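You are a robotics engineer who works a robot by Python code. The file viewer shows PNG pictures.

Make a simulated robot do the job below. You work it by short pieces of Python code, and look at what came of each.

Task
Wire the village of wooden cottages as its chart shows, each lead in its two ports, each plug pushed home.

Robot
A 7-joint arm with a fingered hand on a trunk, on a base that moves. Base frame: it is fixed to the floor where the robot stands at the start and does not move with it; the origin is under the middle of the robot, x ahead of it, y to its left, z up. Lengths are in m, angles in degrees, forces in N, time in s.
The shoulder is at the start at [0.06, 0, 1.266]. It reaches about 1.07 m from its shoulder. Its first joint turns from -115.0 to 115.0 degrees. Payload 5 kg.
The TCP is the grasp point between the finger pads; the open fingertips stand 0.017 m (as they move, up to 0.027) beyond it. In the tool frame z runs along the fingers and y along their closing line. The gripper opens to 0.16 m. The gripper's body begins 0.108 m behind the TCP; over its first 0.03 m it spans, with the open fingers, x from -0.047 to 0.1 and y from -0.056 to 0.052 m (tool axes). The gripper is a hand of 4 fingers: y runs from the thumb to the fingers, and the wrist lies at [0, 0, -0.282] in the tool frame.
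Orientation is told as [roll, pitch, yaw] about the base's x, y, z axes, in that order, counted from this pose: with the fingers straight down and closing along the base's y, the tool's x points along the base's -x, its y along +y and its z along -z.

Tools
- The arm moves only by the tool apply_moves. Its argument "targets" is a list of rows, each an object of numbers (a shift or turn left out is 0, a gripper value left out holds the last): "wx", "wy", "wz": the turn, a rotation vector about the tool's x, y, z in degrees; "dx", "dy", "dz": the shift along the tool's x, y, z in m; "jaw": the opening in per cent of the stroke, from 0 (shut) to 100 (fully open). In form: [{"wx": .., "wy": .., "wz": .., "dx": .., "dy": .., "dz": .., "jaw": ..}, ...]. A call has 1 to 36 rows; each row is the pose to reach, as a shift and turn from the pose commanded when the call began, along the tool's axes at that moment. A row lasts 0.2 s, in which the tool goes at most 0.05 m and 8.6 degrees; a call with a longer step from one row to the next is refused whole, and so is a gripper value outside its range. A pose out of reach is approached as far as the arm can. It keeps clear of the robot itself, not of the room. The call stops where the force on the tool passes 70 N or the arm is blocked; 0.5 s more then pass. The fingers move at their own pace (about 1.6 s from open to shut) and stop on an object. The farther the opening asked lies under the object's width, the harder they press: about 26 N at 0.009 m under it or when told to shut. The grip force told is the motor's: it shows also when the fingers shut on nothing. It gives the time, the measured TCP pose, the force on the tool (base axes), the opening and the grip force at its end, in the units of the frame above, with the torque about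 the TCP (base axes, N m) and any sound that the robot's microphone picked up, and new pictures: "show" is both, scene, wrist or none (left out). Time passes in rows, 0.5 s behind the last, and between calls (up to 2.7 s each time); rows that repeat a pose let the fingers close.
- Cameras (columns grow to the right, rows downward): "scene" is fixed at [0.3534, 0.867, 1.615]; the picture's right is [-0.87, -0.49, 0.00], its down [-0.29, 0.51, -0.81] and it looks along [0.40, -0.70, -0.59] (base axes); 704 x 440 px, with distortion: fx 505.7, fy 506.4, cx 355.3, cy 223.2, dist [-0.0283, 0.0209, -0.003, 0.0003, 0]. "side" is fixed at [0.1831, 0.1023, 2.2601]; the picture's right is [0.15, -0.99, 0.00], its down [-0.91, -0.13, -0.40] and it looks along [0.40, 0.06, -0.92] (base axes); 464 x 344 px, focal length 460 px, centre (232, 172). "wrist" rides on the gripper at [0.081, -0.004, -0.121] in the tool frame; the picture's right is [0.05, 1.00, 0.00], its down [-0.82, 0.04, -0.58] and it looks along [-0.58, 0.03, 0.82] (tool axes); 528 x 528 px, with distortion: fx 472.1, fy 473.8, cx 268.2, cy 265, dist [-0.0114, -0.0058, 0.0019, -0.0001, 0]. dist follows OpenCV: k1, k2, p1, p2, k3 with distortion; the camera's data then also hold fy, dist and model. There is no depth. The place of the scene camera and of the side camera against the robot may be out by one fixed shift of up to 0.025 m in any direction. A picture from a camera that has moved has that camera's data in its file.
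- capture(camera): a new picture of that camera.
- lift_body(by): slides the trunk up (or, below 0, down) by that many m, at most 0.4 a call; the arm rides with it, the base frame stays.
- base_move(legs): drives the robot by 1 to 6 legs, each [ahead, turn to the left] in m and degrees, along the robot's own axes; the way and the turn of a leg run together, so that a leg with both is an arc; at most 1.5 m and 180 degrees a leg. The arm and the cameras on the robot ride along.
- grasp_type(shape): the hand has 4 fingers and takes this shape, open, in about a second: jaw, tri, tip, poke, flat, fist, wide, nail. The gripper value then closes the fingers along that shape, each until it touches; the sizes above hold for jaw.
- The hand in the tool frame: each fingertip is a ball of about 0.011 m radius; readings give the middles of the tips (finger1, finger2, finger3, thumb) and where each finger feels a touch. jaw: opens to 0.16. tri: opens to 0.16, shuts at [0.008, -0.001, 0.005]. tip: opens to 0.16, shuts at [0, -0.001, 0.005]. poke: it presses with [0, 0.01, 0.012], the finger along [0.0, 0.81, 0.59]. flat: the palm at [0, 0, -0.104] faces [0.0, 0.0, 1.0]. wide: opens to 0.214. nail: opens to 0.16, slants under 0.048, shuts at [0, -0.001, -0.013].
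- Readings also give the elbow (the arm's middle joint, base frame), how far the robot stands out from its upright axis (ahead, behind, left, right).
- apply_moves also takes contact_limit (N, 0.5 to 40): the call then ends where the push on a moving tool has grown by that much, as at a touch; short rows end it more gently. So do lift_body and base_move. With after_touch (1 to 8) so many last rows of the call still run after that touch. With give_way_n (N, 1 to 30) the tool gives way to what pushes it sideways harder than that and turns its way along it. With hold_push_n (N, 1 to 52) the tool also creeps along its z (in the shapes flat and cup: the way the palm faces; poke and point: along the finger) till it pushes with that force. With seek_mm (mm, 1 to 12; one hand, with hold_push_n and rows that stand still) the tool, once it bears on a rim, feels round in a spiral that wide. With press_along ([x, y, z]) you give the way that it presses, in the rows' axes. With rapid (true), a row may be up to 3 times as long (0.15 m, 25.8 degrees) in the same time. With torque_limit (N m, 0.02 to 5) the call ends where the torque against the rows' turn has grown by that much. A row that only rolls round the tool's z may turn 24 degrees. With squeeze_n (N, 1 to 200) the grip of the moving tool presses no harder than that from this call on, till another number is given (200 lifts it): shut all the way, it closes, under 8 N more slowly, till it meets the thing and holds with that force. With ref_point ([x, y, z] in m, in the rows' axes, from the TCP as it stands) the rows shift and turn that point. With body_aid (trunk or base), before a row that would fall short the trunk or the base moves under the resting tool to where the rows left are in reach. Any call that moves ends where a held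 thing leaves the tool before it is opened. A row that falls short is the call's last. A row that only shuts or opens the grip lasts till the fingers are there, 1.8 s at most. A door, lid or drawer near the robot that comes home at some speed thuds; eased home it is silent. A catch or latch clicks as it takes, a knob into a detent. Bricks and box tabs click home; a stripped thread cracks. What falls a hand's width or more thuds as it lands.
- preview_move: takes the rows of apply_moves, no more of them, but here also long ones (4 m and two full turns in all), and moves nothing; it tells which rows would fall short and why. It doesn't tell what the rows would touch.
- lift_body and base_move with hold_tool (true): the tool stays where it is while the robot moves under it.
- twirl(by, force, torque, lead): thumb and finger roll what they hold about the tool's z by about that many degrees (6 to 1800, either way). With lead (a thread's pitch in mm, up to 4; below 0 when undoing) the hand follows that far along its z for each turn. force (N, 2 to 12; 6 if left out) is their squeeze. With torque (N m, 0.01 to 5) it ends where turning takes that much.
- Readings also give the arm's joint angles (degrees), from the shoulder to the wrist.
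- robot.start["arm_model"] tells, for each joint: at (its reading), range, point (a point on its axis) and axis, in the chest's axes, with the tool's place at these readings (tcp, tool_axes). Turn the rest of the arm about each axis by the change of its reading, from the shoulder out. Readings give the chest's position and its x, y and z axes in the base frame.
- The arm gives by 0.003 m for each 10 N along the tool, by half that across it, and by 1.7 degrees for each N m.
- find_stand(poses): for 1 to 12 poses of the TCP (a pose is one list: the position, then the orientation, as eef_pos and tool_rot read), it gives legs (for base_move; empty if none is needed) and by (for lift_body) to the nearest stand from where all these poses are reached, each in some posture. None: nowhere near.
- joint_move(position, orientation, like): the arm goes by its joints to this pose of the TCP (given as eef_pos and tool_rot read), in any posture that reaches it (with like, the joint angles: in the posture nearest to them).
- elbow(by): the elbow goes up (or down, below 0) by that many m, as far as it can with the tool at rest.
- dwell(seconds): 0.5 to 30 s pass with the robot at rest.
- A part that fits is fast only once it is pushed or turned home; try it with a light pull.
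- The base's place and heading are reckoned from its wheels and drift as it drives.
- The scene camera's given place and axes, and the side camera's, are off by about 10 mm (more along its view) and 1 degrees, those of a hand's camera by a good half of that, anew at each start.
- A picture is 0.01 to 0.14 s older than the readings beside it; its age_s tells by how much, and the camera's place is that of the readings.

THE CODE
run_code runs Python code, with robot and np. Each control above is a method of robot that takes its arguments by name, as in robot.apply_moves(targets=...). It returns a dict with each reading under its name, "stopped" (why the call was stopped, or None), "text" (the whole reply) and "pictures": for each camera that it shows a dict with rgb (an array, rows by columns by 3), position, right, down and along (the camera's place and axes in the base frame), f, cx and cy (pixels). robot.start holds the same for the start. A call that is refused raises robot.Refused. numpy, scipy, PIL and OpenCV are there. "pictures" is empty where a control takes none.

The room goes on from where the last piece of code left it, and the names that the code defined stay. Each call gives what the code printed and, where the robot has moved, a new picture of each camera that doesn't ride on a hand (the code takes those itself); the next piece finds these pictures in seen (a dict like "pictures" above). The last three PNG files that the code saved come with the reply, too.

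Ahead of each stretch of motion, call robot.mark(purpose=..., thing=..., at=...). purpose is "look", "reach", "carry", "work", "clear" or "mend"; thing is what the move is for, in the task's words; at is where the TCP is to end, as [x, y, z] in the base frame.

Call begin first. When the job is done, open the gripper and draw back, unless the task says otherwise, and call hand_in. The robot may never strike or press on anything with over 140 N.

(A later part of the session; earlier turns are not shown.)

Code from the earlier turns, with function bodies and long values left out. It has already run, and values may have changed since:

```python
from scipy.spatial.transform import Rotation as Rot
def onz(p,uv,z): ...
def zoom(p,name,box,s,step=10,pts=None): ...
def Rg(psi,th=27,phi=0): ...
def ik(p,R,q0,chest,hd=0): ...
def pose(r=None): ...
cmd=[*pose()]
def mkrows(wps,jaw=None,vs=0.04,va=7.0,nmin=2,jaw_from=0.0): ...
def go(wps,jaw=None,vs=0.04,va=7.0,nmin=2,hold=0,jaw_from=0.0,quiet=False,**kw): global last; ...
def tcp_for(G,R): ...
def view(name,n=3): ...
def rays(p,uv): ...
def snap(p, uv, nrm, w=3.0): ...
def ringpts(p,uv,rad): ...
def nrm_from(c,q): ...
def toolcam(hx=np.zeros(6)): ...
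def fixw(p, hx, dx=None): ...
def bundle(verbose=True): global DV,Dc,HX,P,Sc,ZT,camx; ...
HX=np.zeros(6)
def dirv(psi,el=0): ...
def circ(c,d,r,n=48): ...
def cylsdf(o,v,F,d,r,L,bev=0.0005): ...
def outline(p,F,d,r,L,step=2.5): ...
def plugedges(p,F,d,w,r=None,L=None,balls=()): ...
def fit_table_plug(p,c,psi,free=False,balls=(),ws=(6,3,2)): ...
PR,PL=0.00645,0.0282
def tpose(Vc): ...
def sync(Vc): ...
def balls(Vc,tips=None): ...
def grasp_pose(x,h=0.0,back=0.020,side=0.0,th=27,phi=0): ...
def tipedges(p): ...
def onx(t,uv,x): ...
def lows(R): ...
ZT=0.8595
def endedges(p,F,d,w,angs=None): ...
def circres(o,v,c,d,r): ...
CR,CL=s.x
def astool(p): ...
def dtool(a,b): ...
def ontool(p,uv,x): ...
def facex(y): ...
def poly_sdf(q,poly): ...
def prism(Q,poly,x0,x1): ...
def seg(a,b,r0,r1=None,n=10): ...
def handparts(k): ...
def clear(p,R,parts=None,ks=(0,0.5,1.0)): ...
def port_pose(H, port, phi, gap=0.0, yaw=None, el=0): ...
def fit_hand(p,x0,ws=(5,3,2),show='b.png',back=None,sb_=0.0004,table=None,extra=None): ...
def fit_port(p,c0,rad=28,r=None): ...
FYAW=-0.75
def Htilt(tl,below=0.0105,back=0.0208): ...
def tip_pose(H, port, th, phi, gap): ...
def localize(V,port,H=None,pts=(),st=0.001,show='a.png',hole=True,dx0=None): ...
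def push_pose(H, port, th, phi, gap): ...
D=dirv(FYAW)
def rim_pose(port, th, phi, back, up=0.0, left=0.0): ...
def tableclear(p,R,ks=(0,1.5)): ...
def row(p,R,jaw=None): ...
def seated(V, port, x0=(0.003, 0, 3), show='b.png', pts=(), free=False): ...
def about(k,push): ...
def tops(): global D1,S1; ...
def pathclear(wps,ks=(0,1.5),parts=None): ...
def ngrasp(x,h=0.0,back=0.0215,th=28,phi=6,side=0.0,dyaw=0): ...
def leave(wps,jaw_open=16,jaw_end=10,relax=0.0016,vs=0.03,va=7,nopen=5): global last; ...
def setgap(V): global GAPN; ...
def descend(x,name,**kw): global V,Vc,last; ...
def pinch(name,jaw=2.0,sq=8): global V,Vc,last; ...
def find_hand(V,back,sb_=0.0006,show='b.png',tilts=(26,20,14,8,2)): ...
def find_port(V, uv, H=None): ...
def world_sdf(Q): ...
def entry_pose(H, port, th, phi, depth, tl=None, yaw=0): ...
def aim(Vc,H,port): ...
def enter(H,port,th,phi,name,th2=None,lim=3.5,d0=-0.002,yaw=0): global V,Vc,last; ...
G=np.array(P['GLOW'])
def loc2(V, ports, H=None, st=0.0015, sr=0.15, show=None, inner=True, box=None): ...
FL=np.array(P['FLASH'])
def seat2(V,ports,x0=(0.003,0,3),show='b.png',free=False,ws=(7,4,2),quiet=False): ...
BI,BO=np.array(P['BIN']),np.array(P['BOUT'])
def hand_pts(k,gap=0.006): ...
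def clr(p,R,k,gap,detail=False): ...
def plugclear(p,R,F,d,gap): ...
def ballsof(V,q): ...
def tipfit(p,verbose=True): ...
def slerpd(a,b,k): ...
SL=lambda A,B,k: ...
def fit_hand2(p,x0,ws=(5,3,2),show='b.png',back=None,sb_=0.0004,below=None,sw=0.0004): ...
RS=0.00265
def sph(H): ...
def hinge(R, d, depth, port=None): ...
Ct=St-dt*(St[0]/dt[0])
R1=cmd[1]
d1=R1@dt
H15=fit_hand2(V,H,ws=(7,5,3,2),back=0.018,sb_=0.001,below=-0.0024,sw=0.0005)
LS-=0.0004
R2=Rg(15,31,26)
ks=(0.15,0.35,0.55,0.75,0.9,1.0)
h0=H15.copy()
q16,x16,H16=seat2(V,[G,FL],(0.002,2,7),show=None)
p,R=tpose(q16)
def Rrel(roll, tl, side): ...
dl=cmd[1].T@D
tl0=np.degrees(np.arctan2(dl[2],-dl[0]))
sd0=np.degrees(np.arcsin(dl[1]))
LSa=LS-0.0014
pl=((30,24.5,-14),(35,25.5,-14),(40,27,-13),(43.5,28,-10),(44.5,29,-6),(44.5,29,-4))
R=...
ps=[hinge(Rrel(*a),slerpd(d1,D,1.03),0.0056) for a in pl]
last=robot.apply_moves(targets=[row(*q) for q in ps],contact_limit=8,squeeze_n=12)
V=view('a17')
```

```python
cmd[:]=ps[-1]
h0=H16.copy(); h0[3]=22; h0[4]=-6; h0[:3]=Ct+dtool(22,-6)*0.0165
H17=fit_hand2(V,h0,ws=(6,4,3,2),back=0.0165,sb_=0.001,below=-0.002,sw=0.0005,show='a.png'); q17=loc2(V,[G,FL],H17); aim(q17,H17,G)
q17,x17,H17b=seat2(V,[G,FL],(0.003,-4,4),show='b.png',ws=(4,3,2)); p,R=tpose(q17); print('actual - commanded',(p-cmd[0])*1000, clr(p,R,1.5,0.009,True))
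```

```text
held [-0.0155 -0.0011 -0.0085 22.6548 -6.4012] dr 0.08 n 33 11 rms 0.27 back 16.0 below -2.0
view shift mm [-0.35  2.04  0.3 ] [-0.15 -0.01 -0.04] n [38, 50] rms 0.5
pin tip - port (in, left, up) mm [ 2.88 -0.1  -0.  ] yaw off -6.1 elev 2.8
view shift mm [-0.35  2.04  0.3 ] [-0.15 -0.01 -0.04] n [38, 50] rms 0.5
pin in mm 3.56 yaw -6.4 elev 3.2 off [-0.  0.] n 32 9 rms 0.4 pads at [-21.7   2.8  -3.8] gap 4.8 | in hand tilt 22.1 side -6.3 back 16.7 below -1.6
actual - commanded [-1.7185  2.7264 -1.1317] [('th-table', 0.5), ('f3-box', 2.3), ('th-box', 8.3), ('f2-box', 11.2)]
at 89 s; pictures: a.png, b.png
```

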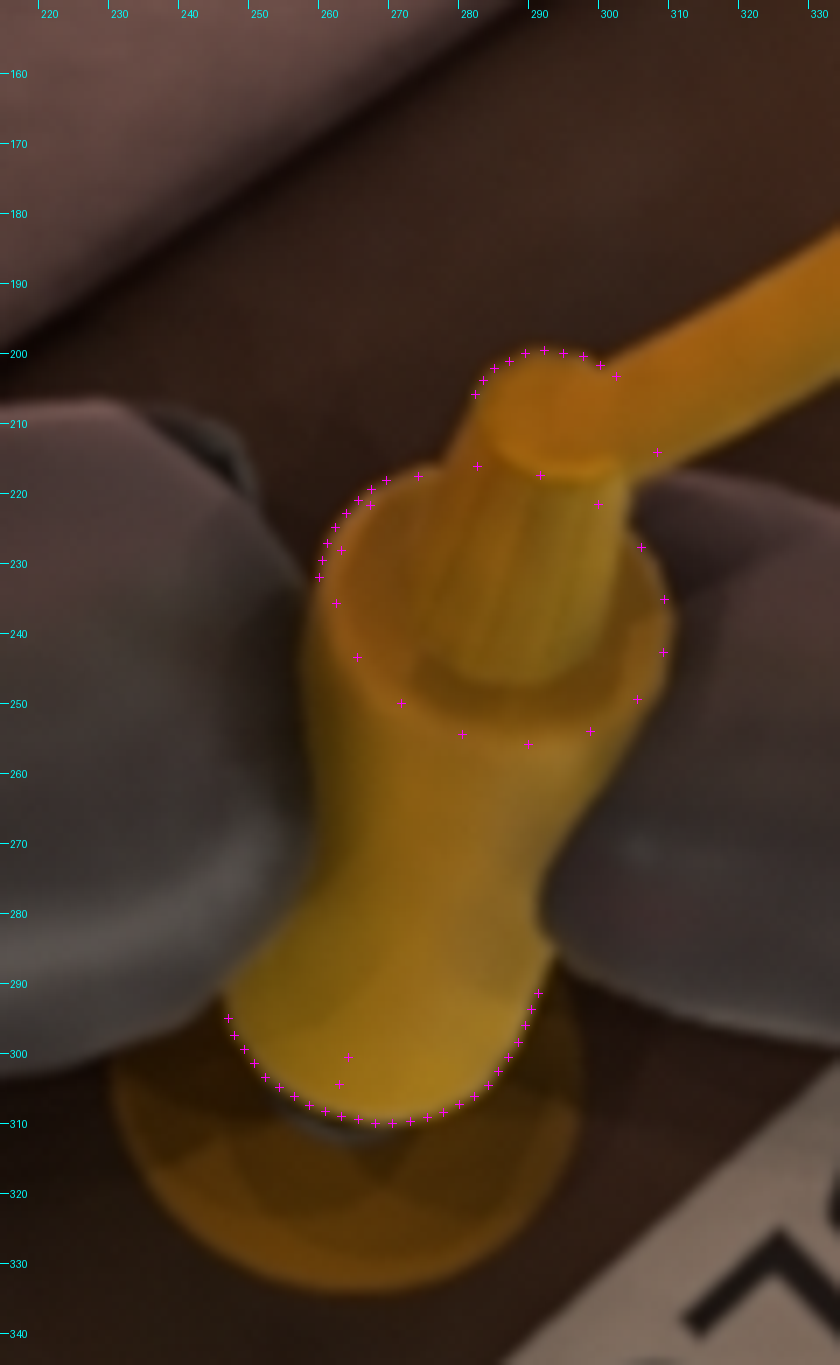

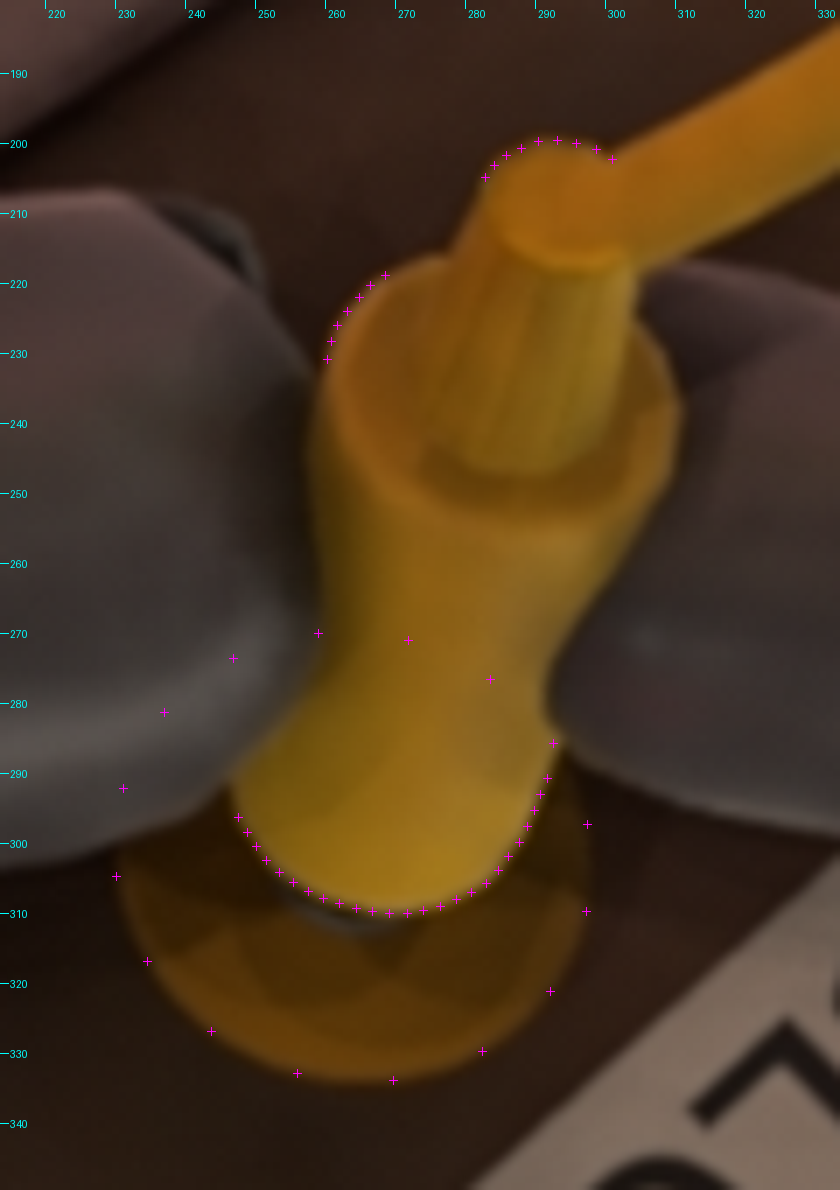

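```python
Hm=(H17+H17b)/2; dt=dtool(*Hm[3:]); St=sph(Hm); Ct=St-dt*(St[0]/dt[0]); LS=np.linalg.norm(St-Ct); print(Ct,LS)
p,R=tpose(q17); Rf=Rrel(44.5,24.5,-4)
pf,_=hinge(Rf,D,0.0032); print('move',(pf+Rf@Ct-p-R@Ct)*1000,clr(pf+D*0.0058,Rf,1.5,0.008,True),clr(pf+D*0.0058,Rf,1.5,0.008))
# the commanded pose leads the real one by the present load: about 1.7 mm along, 0.7 mm across
cmd[:]=[p+D*0.0017+np.array([0,-0.0006,0.0004]),R]
ps=[(0.5*(cmd[0]+pf+D*0.002),SL(R,Rf,0.5)),(pf+D*0.0025,Rf)]+[(pf+D*s_,Rf) for s_ in(0.004,0.006,0.008,0.010,0.0118)]
last=robot.apply_moves(targets=[row(*q) for q in ps],contact_limit=19,squeeze_n=200); print(last['text'])
V=view('a18'); h0=Hm.copy(); h0[3:]=24,-4
H18=fit_hand2(V,h0,ws=(6,4,3,2),back=0.015,sb_=0.002,below=-0.002,sw=0.0005,show='a.png'); q18=loc2(V,[G,FL],H18); aim(q18,H18,G)
```

```text
[ 0.      0.0008 -0.0148] 0.023523551903545818
move [-0.248  -2.8064  1.3711] [('f3-box', 1.5), ('th-table', 2.6), ('th-box', 2.8), ('f2-box', 5.8)] ('f3-box', 1.5)
time_s: 91.0
eef_pos: [0.8667, 0.4247, 0.8895]
tool_rot: [47.8, -19.7, -15.6]
wrist_force: [-11.0, 0.7, -1.6]
wrist_torque: [0.01, -0.11, -0.05]
opening: 0.0043
finger_force: 26.6
shape: nail
fingertips: [[0.0297, 0.0949, 0.0044], [-0.0002, 0.0113, -0.0135], [-0.03, 0.0954, 0.0037], [0.0005, -0.0151, -0.0146]]
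touch: [-, [0.0, 0.0067, -0.014], [-0.0271, 0.0889, 0.0105], [-0.0011, -0.0062, -0.0151]]
joint angles: [-0.5, 94.9, 59.7, 41.8, -36.4, 25.3, -81.5]
elbow: [0.4444, 0.0388, 1.213]
joints allow a turn about the tool's z of: [300.0, -100.0]
trunk travel left (down, up): [-0.876, 0.114]
robot x, y, heading: [-0.0001, -0.0023, -0.2]
stands out: [0.906, 0.302, 0.52, 0.345]
chest position: [-0.0015, 0.0007, 1.2642]
chest axes: [[1.0, 0.0001, 0.0007], [-0.0001, 1.0, -0.0004], [-0.0007, 0.0004, 1.0]]
heard: snap
held [-0.0157 -0.0007 -0.0086 23.364  -6.3109] dr 0.11 n 27 11 rms 0.32 back 16.0 below -2.4
view shift mm [0.01 0.51 0.08] [-0.09  0.01 -0.1 ] n [27, 61] rms 0.93
pin tip - port (in, left, up) mm [ 9.41 -0.07 -0.28] yaw off -2.4 elev -0.9
at 91 s; pictures: scene, side, a.png
```

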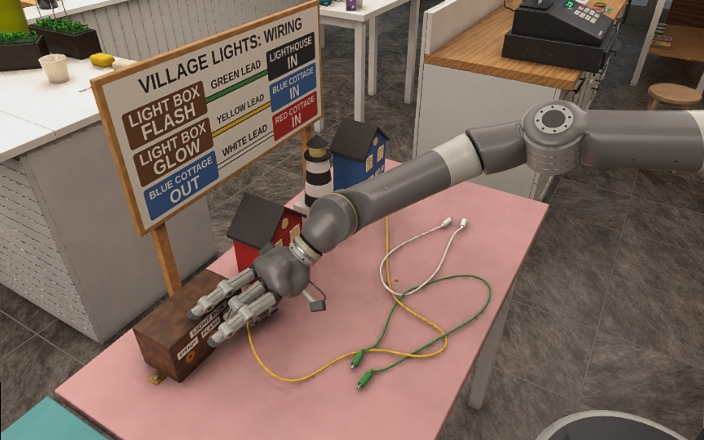

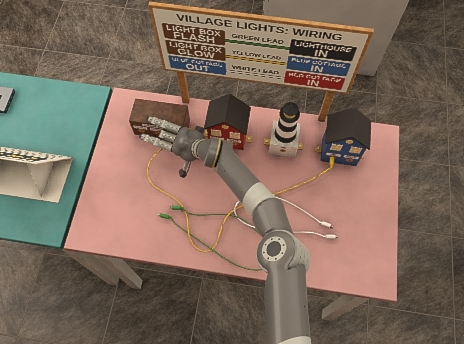

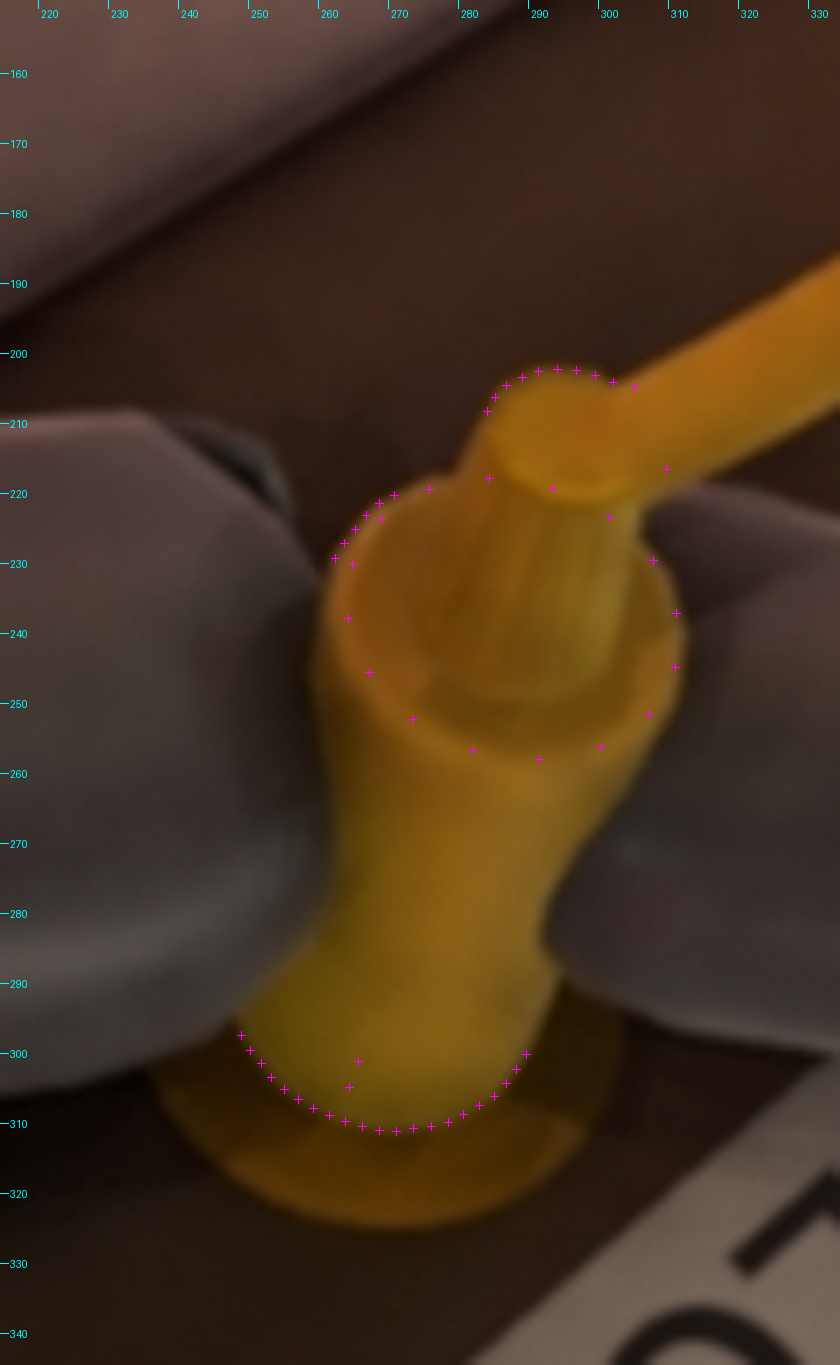

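```python
cmd[:]=ps[-1]
robot.mark(purpose='work',thing='light pull on yellow plug in light box GLOW',at=[float(v) for v in tpose(q18)[0]])
go([(cmd[0]-D*0.0085,cmd[1])],vs=0.004,hold=2)
V=view('a19'); H19=fit_hand2(V,H18,ws=(5,3,2),back=0.016,sb_=0.002,below=-0.0022,sw=0.0005,show=None); q19=loc2(V,[G,FL],H19); aim(q19,H19,G); tops()
```

```text
5 rows time_s: 92.0
eef_pos: [0.8665, 0.4231, 0.8904]
tool_rot: [47.7, -19.9, -15.7]
wrist_force: [5.2, 4.6, -2.5]
mean force: [5.42, 3.94, -1.85]
wrist_torque: [-0.03, 0.04, 0.11]
opening: 0.0032
finger_force: 26.4
shape: nail
fingertips: [[0.0297, 0.0949, 0.0044], [-0.0002, 0.0113, -0.0135], [-0.03, 0.0954, 0.0037], [0.0005, -0.0148, -0.0139]]
touch: [-, [0.0005, 0.0067, -0.0127], -, [-0.0006, -0.0057, -0.0139]]
joint angles: [0.2, 94.0, 58.9, 43.9, -36.3, 24.0, -80.0]
elbow: [0.441, 0.0317, 1.2192]
joints allow a turn about the tool's z of: [300.0, -100.0]
trunk travel left (down, up): [-0.876, 0.114]
robot x, y, heading: [0.0002, -0.0023, -0.2]
stands out: [0.905, 0.302, 0.519, 0.345]
chest position: [0.0021, 0.0002, 1.2647]
chest axes: [[1.0, -0.0004, -0.0007], [0.0004, 1.0, -0.0006], [0.0007, 0.0006, 1.0]]
err mm [ 1.9697 -1.8382  0.3415]
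held [-0.0151 -0.0005 -0.0077 27.4941 -5.2093] dr 0.06 n 26 11 rms 0.29 back 15.7 below -2.4
view shift mm [ 0.32  1.13 -0.25] [ 0.06  0.09 -0.05] n [26, 72] rms 0.96
pin tip - port (in, left, up) mm [ 8.23 -0.28 -0.23] yaw off 1.1 elev -3.1
at 92 s; pictures: scene, side, a.png, b.png
```

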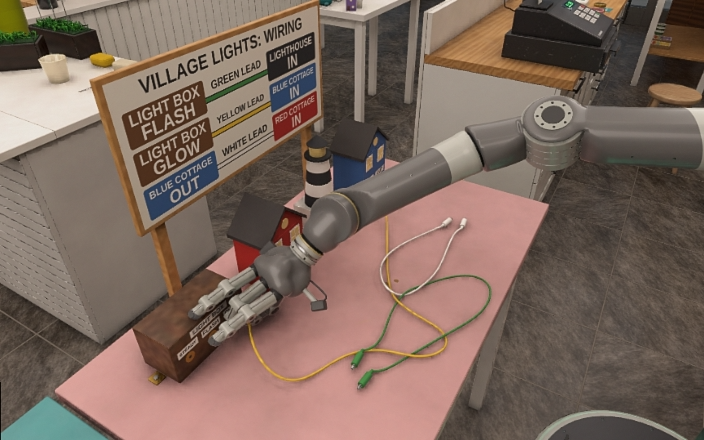

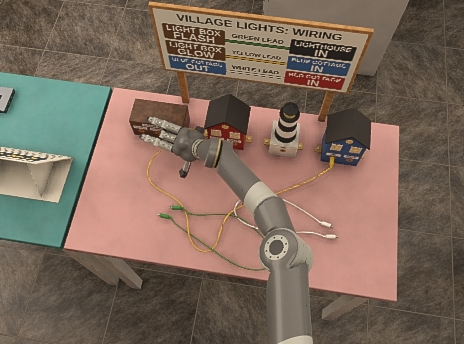

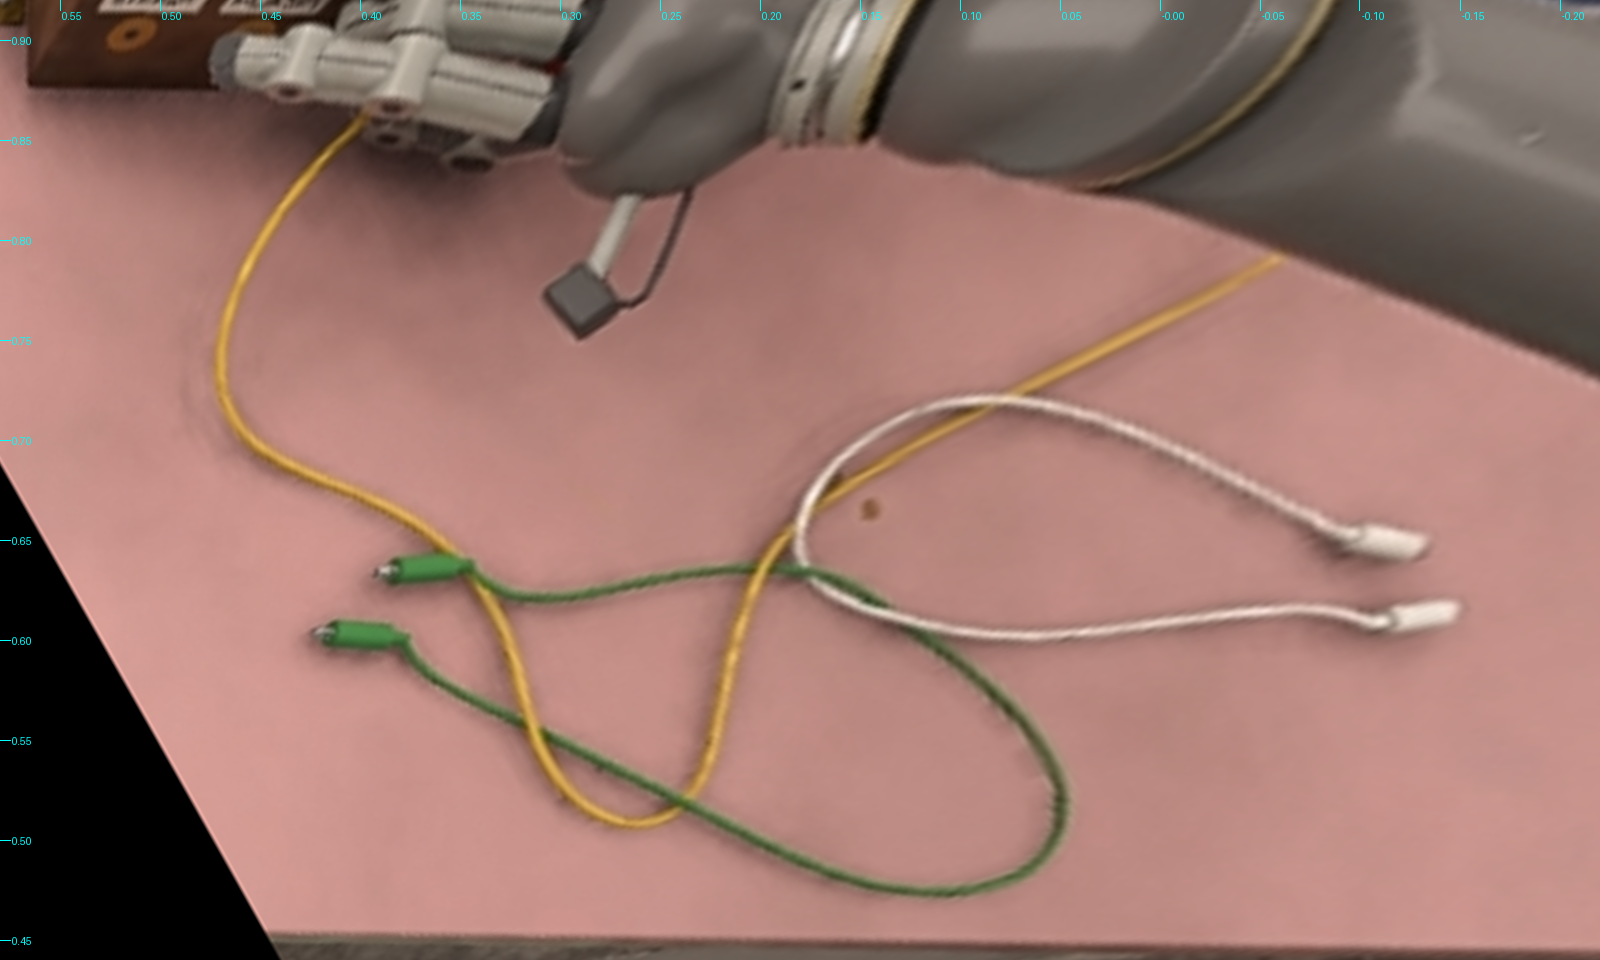

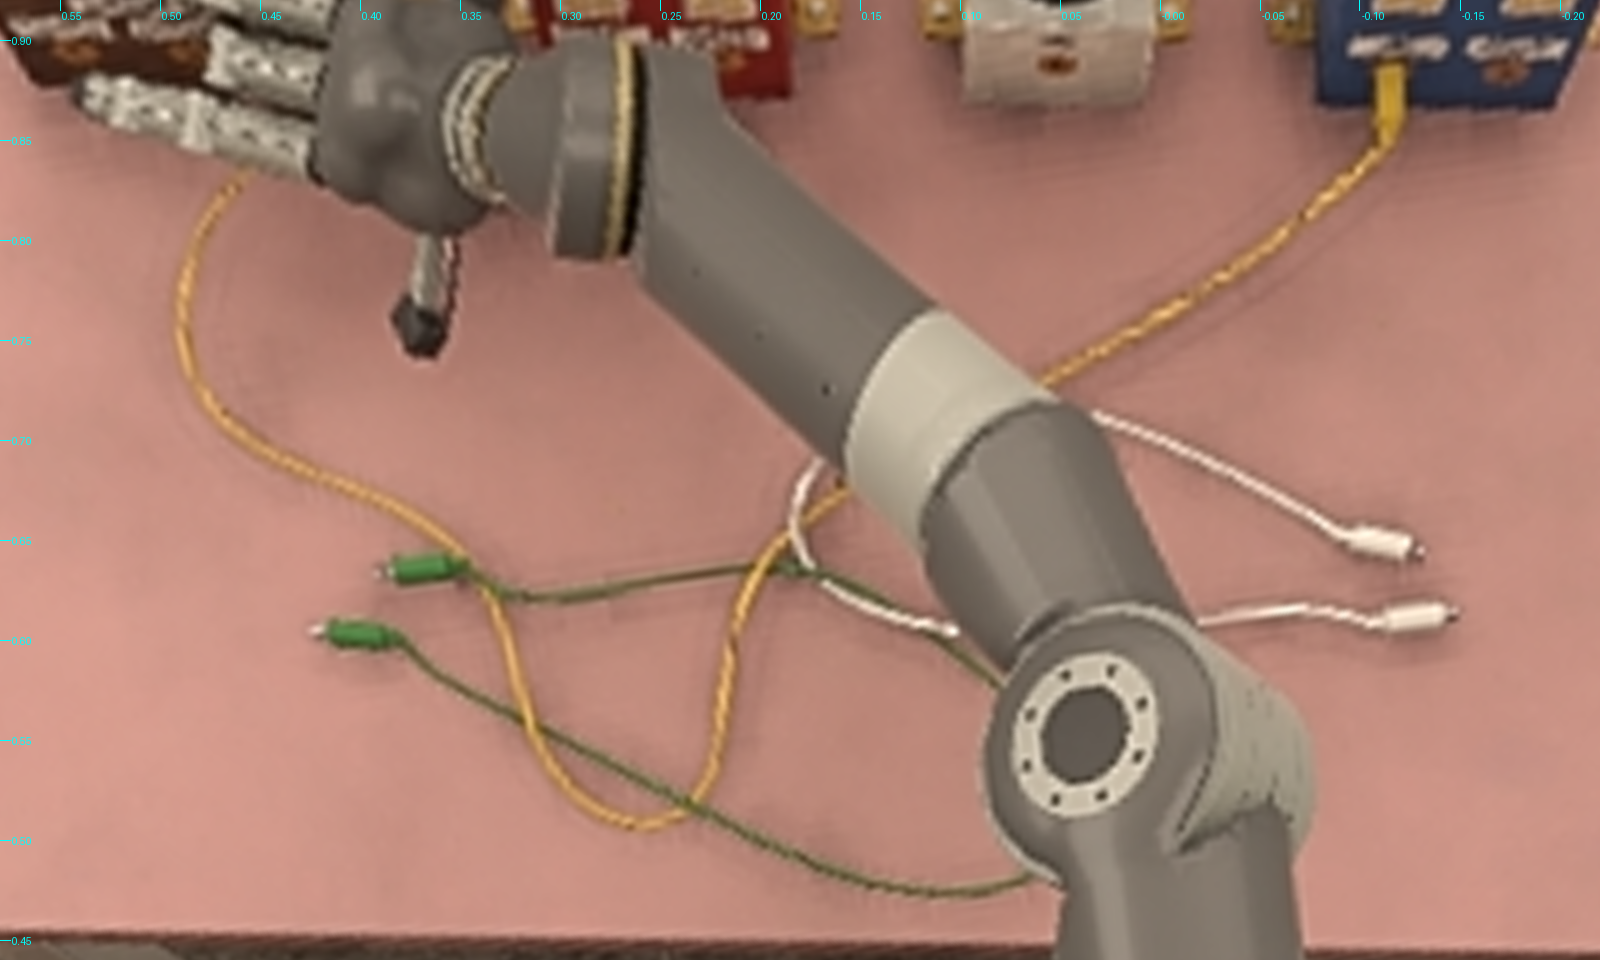

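```python
PLUGS={'yB':(BI,D),'yA':(G,D)}
_world_sdf=world_sdf
def world_sdf(Q):
    o=_world_sdf(Q)
    for nm,(F,d) in PLUGS.items():
        s=-(Q-F)@d; r=np.linalg.norm(Q-F+s[:,None]*d,axis=1)
        def cyl(a,b,rad): u=np.maximum(np.maximum(a-s,s-b),0); v=r-rad; return np.where(u>0,np.hypot(u,np.maximum(v,0)),v)
        o[nm]=np.minimum(cyl(0,PL,PR),cyl(PL,PL+CL,0.004))
    return o
def path(wps,gap,k=0,vs=0.008,va=3):
    out=[]
    for r_ in mkrows(wps,vs=vs,va=va):
        p=cmd[0]+cmd[1]@np.array([r_['dx'],r_['dy'],r_['dz']]); R=cmd[1]@Rot.from_rotvec([r_['wx'],r_['wy'],r_['wz']],degrees=True).as_matrix()
        out.append(clr(p,R,k,gap))
    return out
cmd_pull=[cmd[0].copy(),cmd[1].copy()]
p,R=tpose(q19); upv=R@np.array([-np.sin(np.radians(25)),0,-np.cos(np.radians(25))])
gA=np.array([0.636,0.366,93.]); GAPN=np.array([0,0,-0.013])
tg,Rgr=ngrasp(gA,0,back=0.021); pre=tg+dirv(93)*0.02+[0,0,0.034]
off=cmd_pull[0]-(p-D*0.0022+np.array([0,-0.0007,0.0003]))   # frame offset of the commanded pose
cmd[:]=[cmd_pull[0]-off,cmd_pull[1]]
w0=(p+np.array([0,0.001,0.0003]),R)
wps=[(w0[0]-D*0.012+upv*0.012,R),(w0[0]+[-0.055,-0.012,0.035],Rg(12,26,36)),(np.array([0.71,0.395,0.93]),Rg(58,28,15)),(pre,Rgr)]
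sv=list(cmd); cmd[:]=w0; print(path(wps,0.0155)[:14]); cmd[:]=sv
print(robot.preview_move(targets=mkrows(wps+[(tg,Rgr)]))['text'])
```

```text
[('f2-yA', 1.3), ('f2-yA', 1.4), ('f2-yA', 3.8), ('th-yA', 5.6), ('th-yA', 8.5), ('th-yA', 11.8), ('th-yA', 16.7), ('th-yA', 22.2), ('th-yA', 27.5), ('th-yA', 32.1), ('th-yA', 36.5), ('th-yA', 41.0), ('th-yA', 45.5), ('th-table', 48.1)]
every row is in reach
fingertips at the last pose, as now bent (base frame): [[0.54, 0.335, 0.857], [0.625, 0.358, 0.877], [0.539, 0.388, 0.885], [0.651, 0.359, 0.875]]
at 92 s; pictures: scene, side
```

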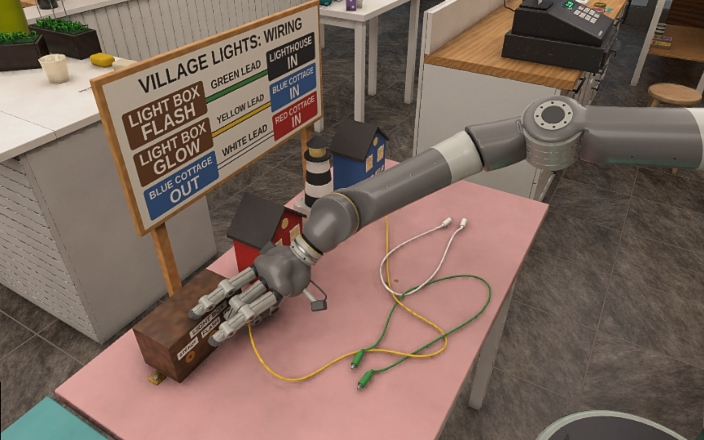

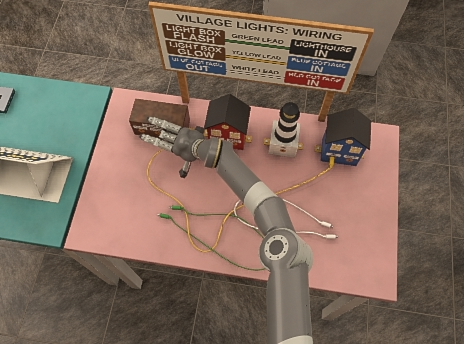

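```python
robot.mark(purpose='clear',thing='yellow plug in light box GLOW',at=[float(v) for v in wps[1][0]])
r0=row(*w0,jaw=10.5); sv=list(cmd); cmd[:]=w0; rr=mkrows(wps,vs=0.03,va=7)
ab=[(cmd[0]+cmd[1]@np.array([r_['dx'],r_['dy'],r_['dz']]),cmd[1]@Rot.from_rotvec([r_['wx'],r_['wy'],r_['wz']],degrees=True).as_matrix()) for r_ in rr]; cmd[:]=sv
print([round(float(np.linalg.norm(a[0]-w0[0]))*1000) for a in ab])
last=robot.apply_moves(targets=[r0,r0]+[row(*a,jaw=10.5) for a in ab],squeeze_n=20); cmd[:]=wps[-1]; print(last['text'])
V=view('g0'); Vc=fixw(V,HX); zoom(V,'a.png',(64,0,464,400),3,20)
```

```text
[12, 37, 64, 79, 94, 107, 119, 131, 143, 155, 168, 180, 193, 206, 218, 230, 236]
time_s: 96.3
eef_pos: [0.6335, 0.3847, 0.8986]
tool_rot: [7.0, -28.0, 89.7]
wrist_force: [0.1, 0.3, -1.0]
wrist_torque: [0.01, -0.01, 0.03]
opening: 0.0185
finger_force: 0.1
shape: nail
fingertips: [[0.0302, 0.1237, -0.0139], [0.0001, 0.0191, -0.0118], [-0.0297, 0.1229, -0.0129], [-0.0001, -0.0215, -0.0145]]
joint angles: [10.1, 81.5, 60.5, 74.7, -59.0, 55.0, -153.7]
elbow: [0.4445, -0.0337, 1.3072]
joints allow a turn about the tool's z of: [360.0, -20.0]
trunk travel left (down, up): [-0.876, 0.114]
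robot x, y, heading: [0.0, -0.0023, -0.2]
stands out: [0.728, 0.302, 0.415, 0.345]
chest position: [0.0015, -0.0004, 1.2666]
chest axes: [[1.0, 0.0, -0.0002], [0.0, 1.0, -0.0001], [0.0002, 0.0001, 1.0]]
at 96 s; pictures: scene, side, a.png
```

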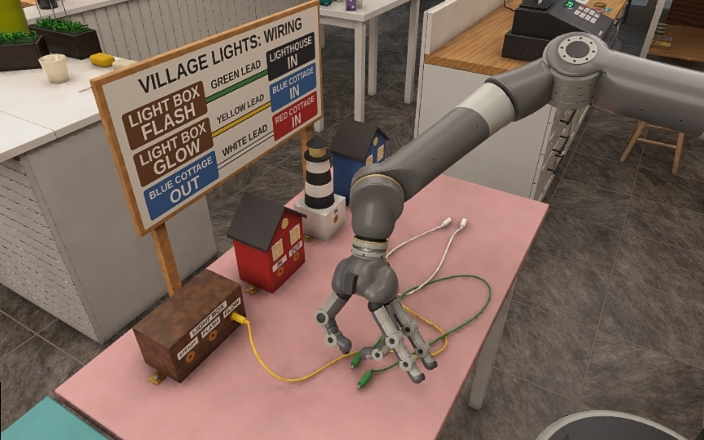

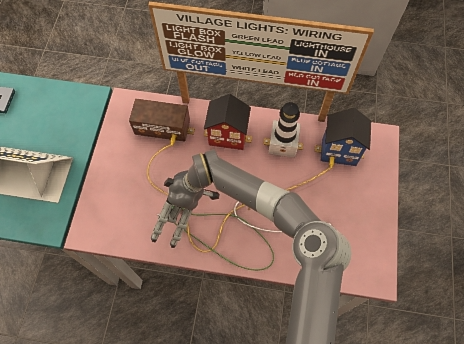

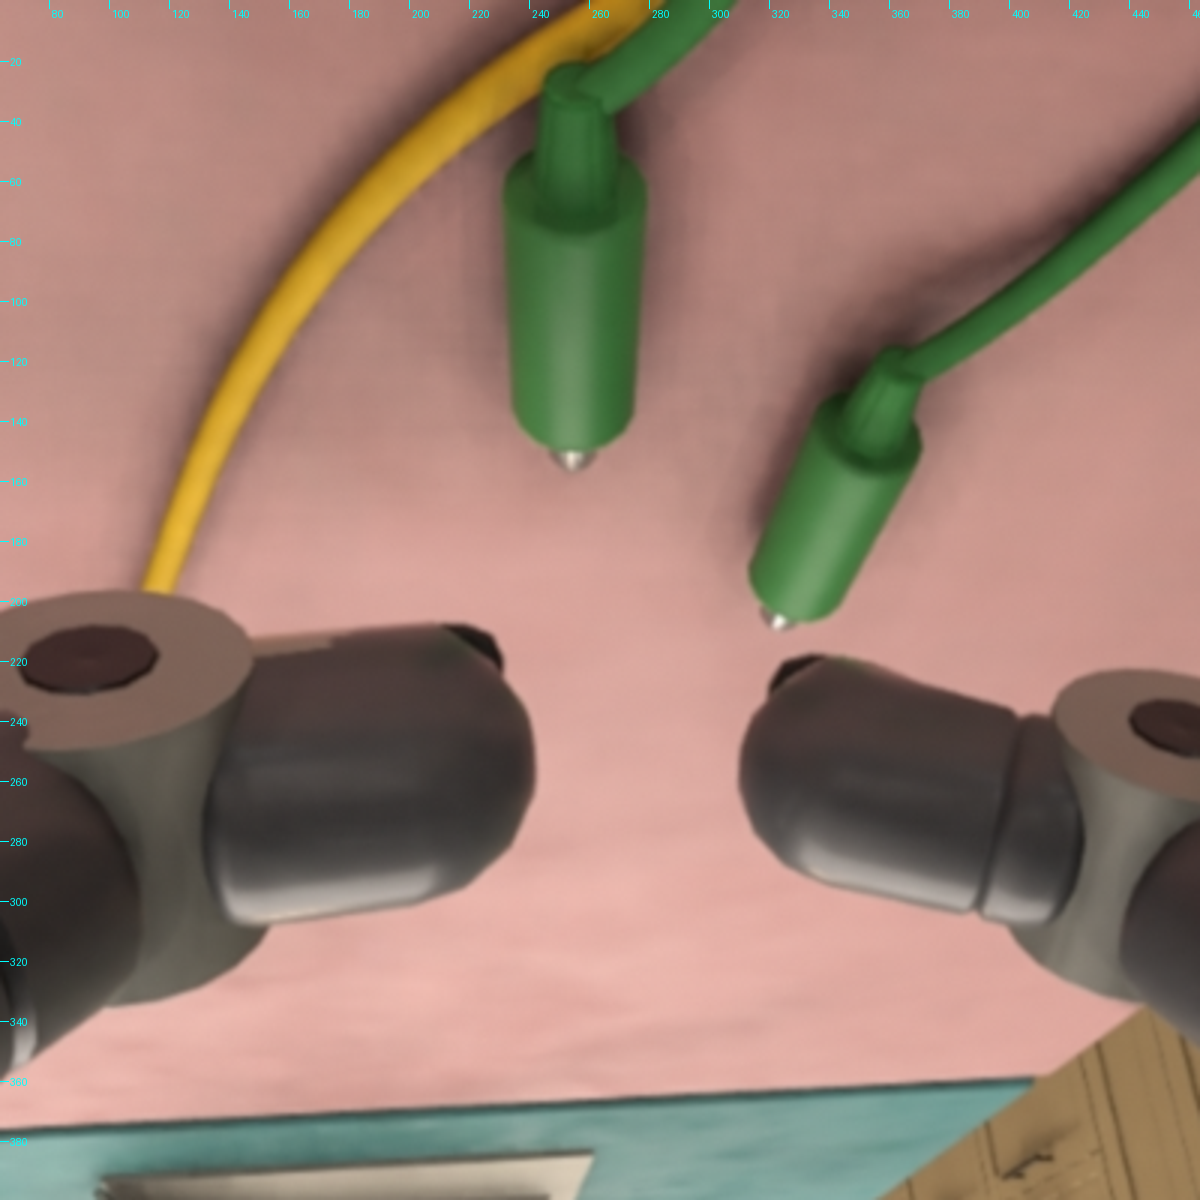

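```python
c=onz(Vc,(255,101),ZT+PR); xg,e=fit_table_plug(Vc,c[:2],93,ws=(8,5,3,2))
c=onz(Vc,(342,168),ZT+PR); xh,e2=fit_table_plug(Vc,c[:2],88,ws=(8,5,3,2))
d=dirv(xg[2]); n=np.cross([0,0,1],d); F=np.array([xg[0],xg[1],ZT+PR])+d*PL/2
for uv in((116,195),(126,163),(142,128),(163,92),(190,60),(220,34),(250,14)):
    w=onz(Vc,uv,ZT+0.0024); print(uv,w,'back %.1f right %.1f'%((F-w)@d*1000,-(w-F)@n*1000))
w=np.array([xh[0],xh[1],ZT+PR])-dirv(xh[2])*(PL/2+CL); print('gB tail back %.1f right %.1f'%((F-w)@d*1000,-(w-F)@n*1000))
zoom(V,'a.png',(190,0,410,230),5,20,np.r_[e,e2]); print(tipfit(V))
```

```text
plug [ 0.6407  0.3634 94.0678  0.0064  0.0282] rms mm 0.13465966786739195 93
plug [ 0.6081  0.3946 85.9662  0.0064  0.0282] rms mm 0.17198936773273038 73
(116, 195) [0.6882 0.4145 0.8621] back -33.5 right 51.1
(126, 163) [0.6817 0.3961 0.8621] back -15.6 right 43.2
(142, 128) [0.6742 0.3793 0.8621] back 0.6 right 34.6
(163, 92) [0.6665 0.3648 0.8621] back 14.5 right 25.8
(190, 60) [0.6584 0.3537 0.8621] back 25.0 right 17.0
(220, 34) [0.6506 0.3456 0.8621] back 32.6 right 8.6
(250, 14) [0.6434 0.3398 0.8621] back 37.9 right 1.1
gB tail back 4.6 right -33.7
[[ 0.0005 -0.0219 -0.0145]
 [ 0.0001  0.0206 -0.0118]]
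at 96 s; pictures: a.png
```

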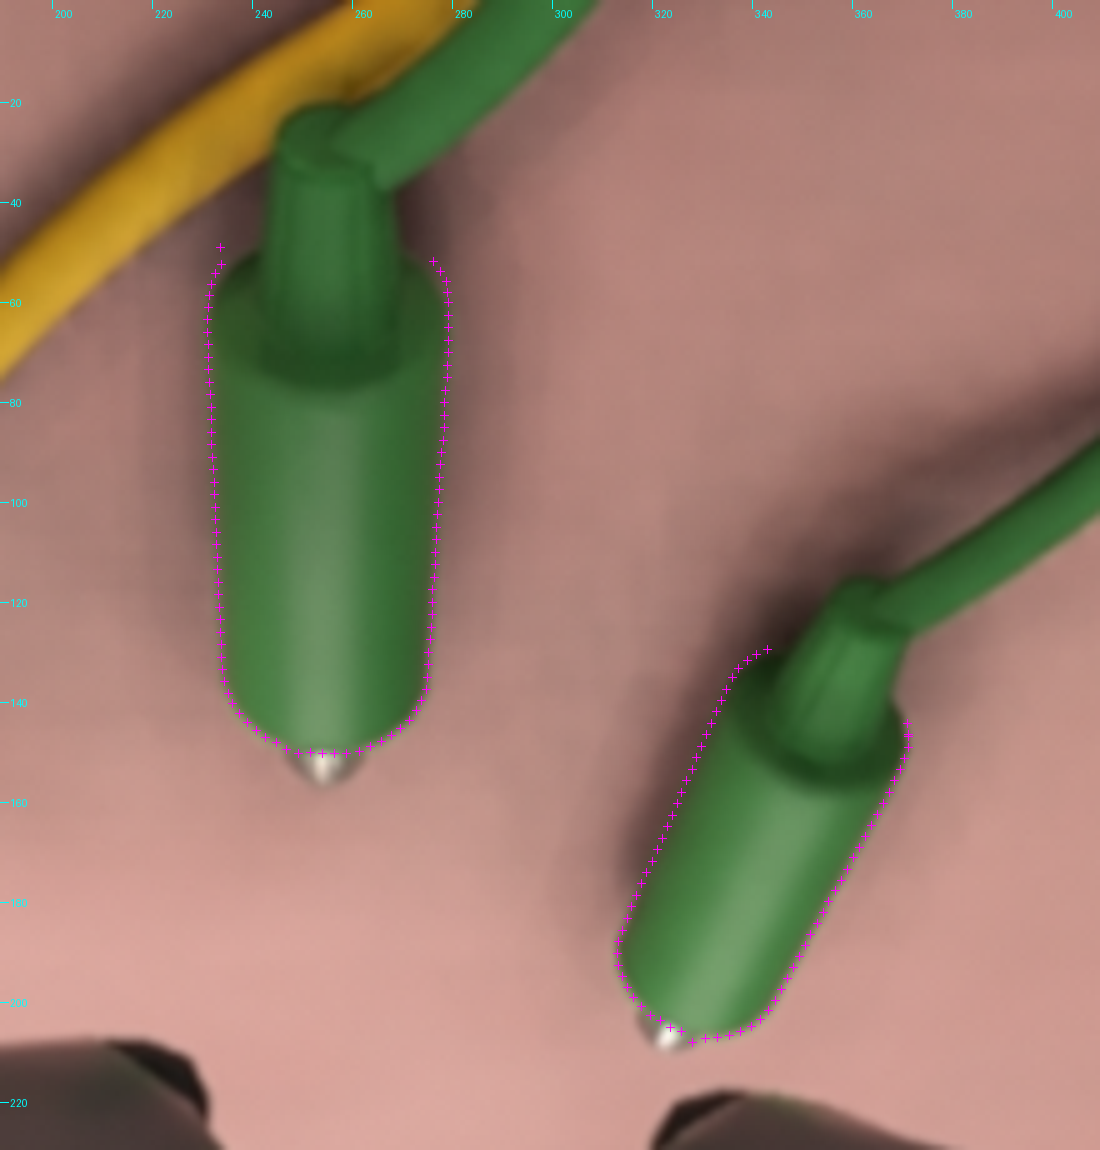

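```python
sync(Vc); setgap(V); print(GAPN)
tg,Rgr=ngrasp(xg,0,back=0.021)
robot.mark(purpose='reach',thing='green lead plug',at=[float(v) for v in tg])
def descend(x,name,jaw=None,**kw):
    global V,Vc,last
    tp,Ry=ngrasp(x,0,**kw); h0=cmd[0][2]-tp[2]; hs=[h for h in(0.03,0.022,0.015,0.010,0.0065,0.004,0.002,0.0005,-0.001,-0.0025,-0.004) if h<h0-0.006]
    rows=[]
    for i,h in enumerate(hs):
        k=min(1,(i+1)/2); R=SL(cmd[1],Ry,k); p=cmd[0]*(1-k)+tp*k; p[2]=tp[2]+h; rows.append(row(p,R,jaw))
    last=robot.apply_moves(targets=rows,contact_limit=2.5); print(last['text'])
    V=view(name); Vc=fixw(V,HX); print('off the plan mm',(tpose(Vc)[0]-tp)*1000)
descend(xg,'g1',jaw=6.6,back=-0.012)
xg1,e=fit_table_plug(Vc,xg[:2],xg[2],ws=(8,5,3,2),balls=ballsof(V,Vc)); zoom(V,'a.png',(100,0,420,320),4,20,e); print(tipfit(V))
```

```text
[ 0.      0.0004 -0.013 ]
time_s: 99.2
eef_pos: [0.6372, 0.3963, 0.8652]
tool_rot: [6.8, -27.5, 90.7]
wrist_force: [0.3, 0.2, 1.3]
wrist_torque: [-0.01, 0.0, -0.02]
opening: 0.0104
finger_force: 0.1
shape: nail
fingertips: [[0.0305, 0.12, -0.0102], [0.0002, 0.0155, -0.012], [-0.0301, 0.1245, -0.0151], [0.0003, -0.0182, -0.0144]]
touch: [-, [0.0034, 0.0295, -0.0059], -, -]
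joint angles: [6.8, 85.0, 59.2, 69.7, -59.3, 55.1, -156.2]
elbow: [0.4473, -0.0122, 1.2792]
joints allow a turn about the tool's z of: [360.0, -20.0]
trunk travel left (down, up): [-0.876, 0.114]
robot x, y, heading: [0.0, -0.0023, -0.2]
stands out: [0.734, 0.302, 0.424, 0.345]
chest position: [0.0012, -0.0004, 1.2666]
chest axes: [[1.0, 0.0, 0.0], [0.0, 1.0, -0.0001], [0.0, 0.0001, 1.0]]
stopped in row 10: the force on the tool changed by as much as was asked; the commanded pose now lies on the row's line, as far along as the tool got
off the plan mm [-1.4825  1.4372  0.9141]
plug [ 0.6385  0.3654 94.2492  0.0064  0.0282] rms mm 0.11345952032808976 103
[[ 0.0005 -0.0183 -0.0144]
 [ 0.0004  0.0167 -0.012 ]]
at 99 s; pictures: scene, side, a.png
```

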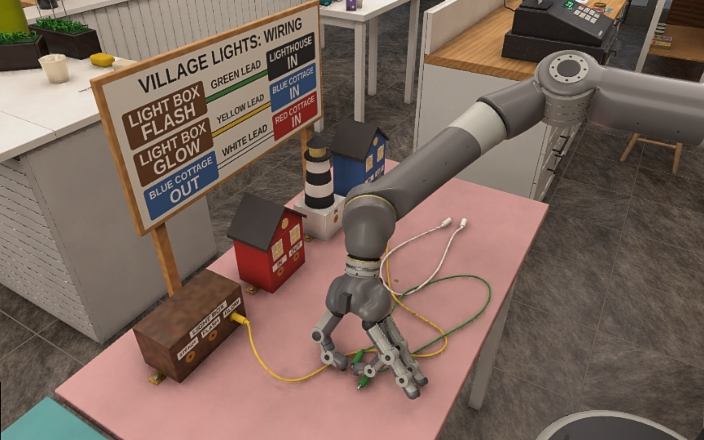

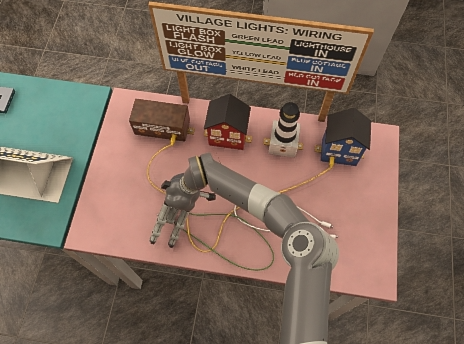

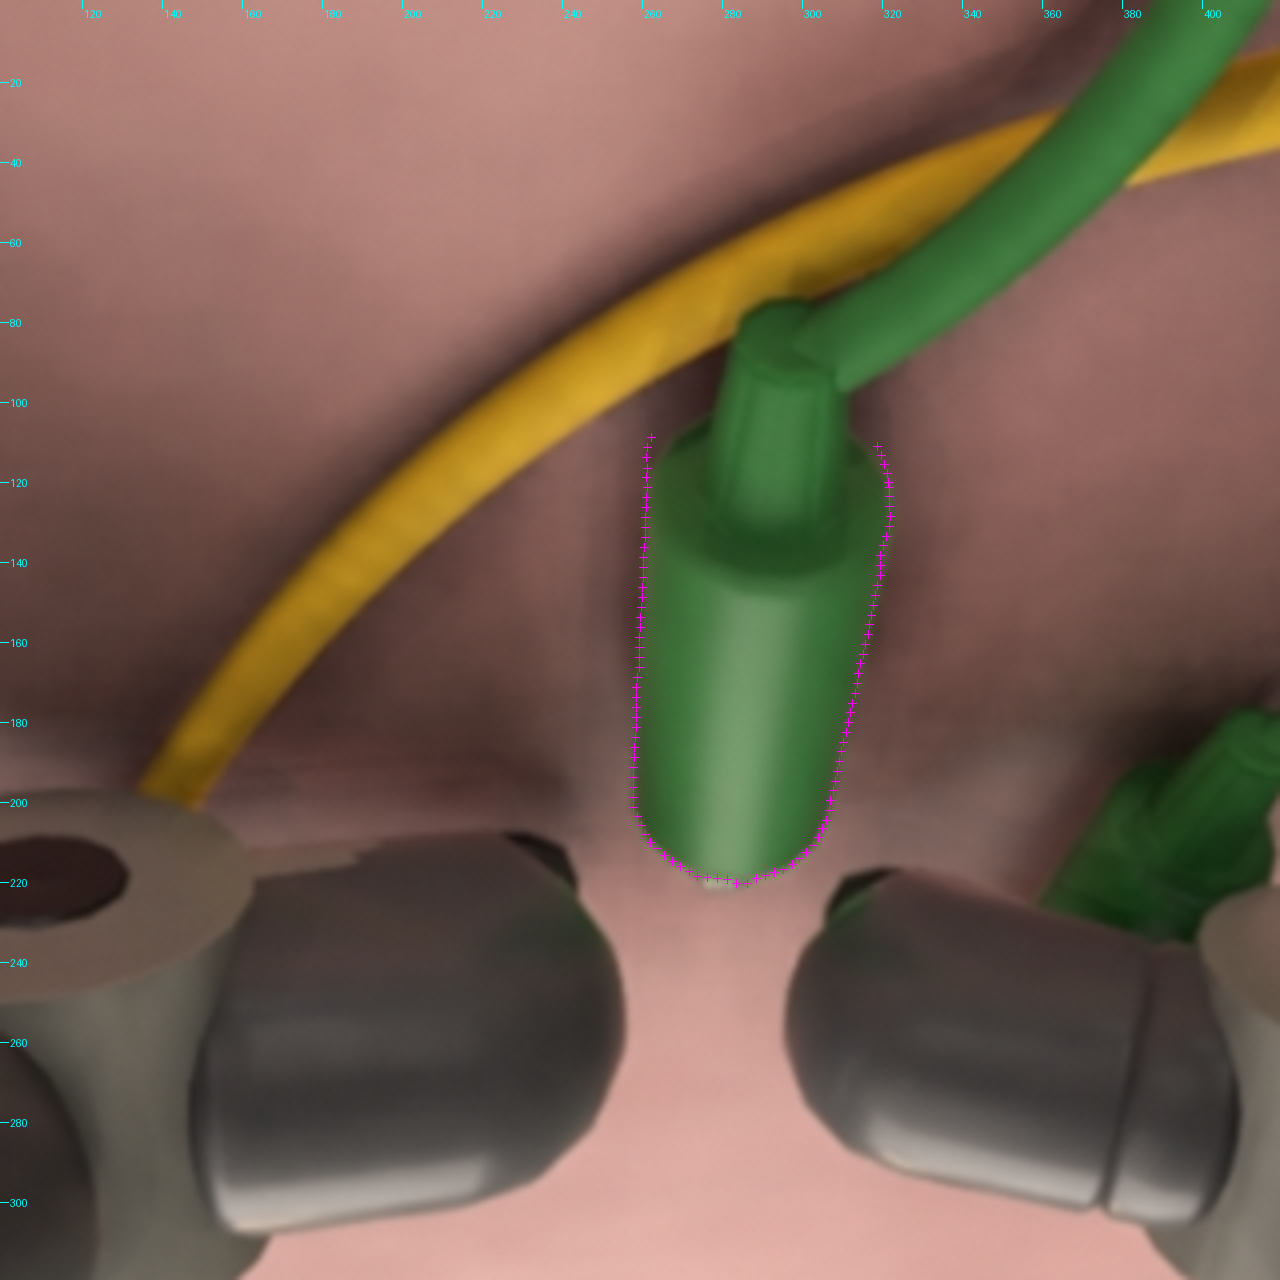

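```python
sync(Vc); setgap(V); print(GAPN)
ps=[ngrasp(xg1,h,back=b) for b,h in((-0.010,0.0018),(-0.004,0.0016),(0.003,0.001),(0.010,0.0005),(0.016,0.0003),(0.0205,0.0002),(0.0212,-0.0008),(0.0212,-0.002))]
last=robot.apply_moves(targets=[row(*q) for q in ps],contact_limit=3.5); print(last['text'])
V=view('g2'); Vc=fixw(V,HX); print('off the plan mm',(tpose(Vc)[0]-ngrasp(xg1,0,back=0.0212)[0])*1000)
xg2,e=fit_table_plug(Vc,xg1[:2],xg1[2],ws=(8,5,3,2),balls=ballsof(V,Vc)); zoom(V,'a.png',(100,80,420,340),4,20,e); print(tipfit(V))
def rel(x,Vc,V):
    tf=tipfit(V); tf[:,0]=0; p,R=tpose(Vc); d=dirv(x[2]); F=np.array([x[0],x[1],ZT+PR])+d*PL/2; n=np.cross([0,0,1],d)
    print('thumb, finger (back,left,height):',[(np.array([(F-c)@d,(c-F)@n,c[2]-ZT])*1000).round(1).tolist() for c in(p+R@tf[0],p+R@tf[1])])
rel(xg2,Vc,V)
```

```text
[ 0.      0.0002 -0.013 ]
time_s: 101.3
eef_pos: [0.6393, 0.3648, 0.8642]
tool_rot: [6.5, -28.3, 91.4]
wrist_force: [0.2, -0.3, 2.4]
wrist_torque: [-0.02, -0.03, -0.03]
opening: 0.0106
finger_force: 0.2
shape: nail
fingertips: [[0.0304, 0.1252, -0.0156], [0.0001, 0.0165, -0.0102], [-0.0301, 0.1245, -0.0151], [0.0003, -0.0182, -0.0144]]
joint angles: [11.0, 84.7, 59.1, 72.7, -58.9, 54.4, -158.8]
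elbow: [0.445, -0.0404, 1.2813]
joints allow a turn about the tool's z of: [360.0, -10.0]
trunk travel left (down, up): [-0.876, 0.114]
robot x, y, heading: [0.0, -0.0023, -0.2]
stands out: [0.736, 0.302, 0.391, 0.345]
chest position: [0.0011, -0.0005, 1.2667]
chest axes: [[1.0, 0.0, 0.0001], [0.0, 1.0, 0.0], [-0.0001, 0.0, 1.0]]
off the plan mm [ 2.908  -0.2125 -1.1008]
plug [ 0.6411  0.3626 88.3022  0.0064  0.0282] rms mm 0.12689550420009757 41
[[ 0.0004 -0.0179 -0.0144]
 [-0.0005  0.0173 -0.0102]]
thumb, finger (back,left,height): [[17.3, -20.1, 14.0], [19.2, 15.4, 13.9]]
at 101 s; pictures: scene, side, a.png
```

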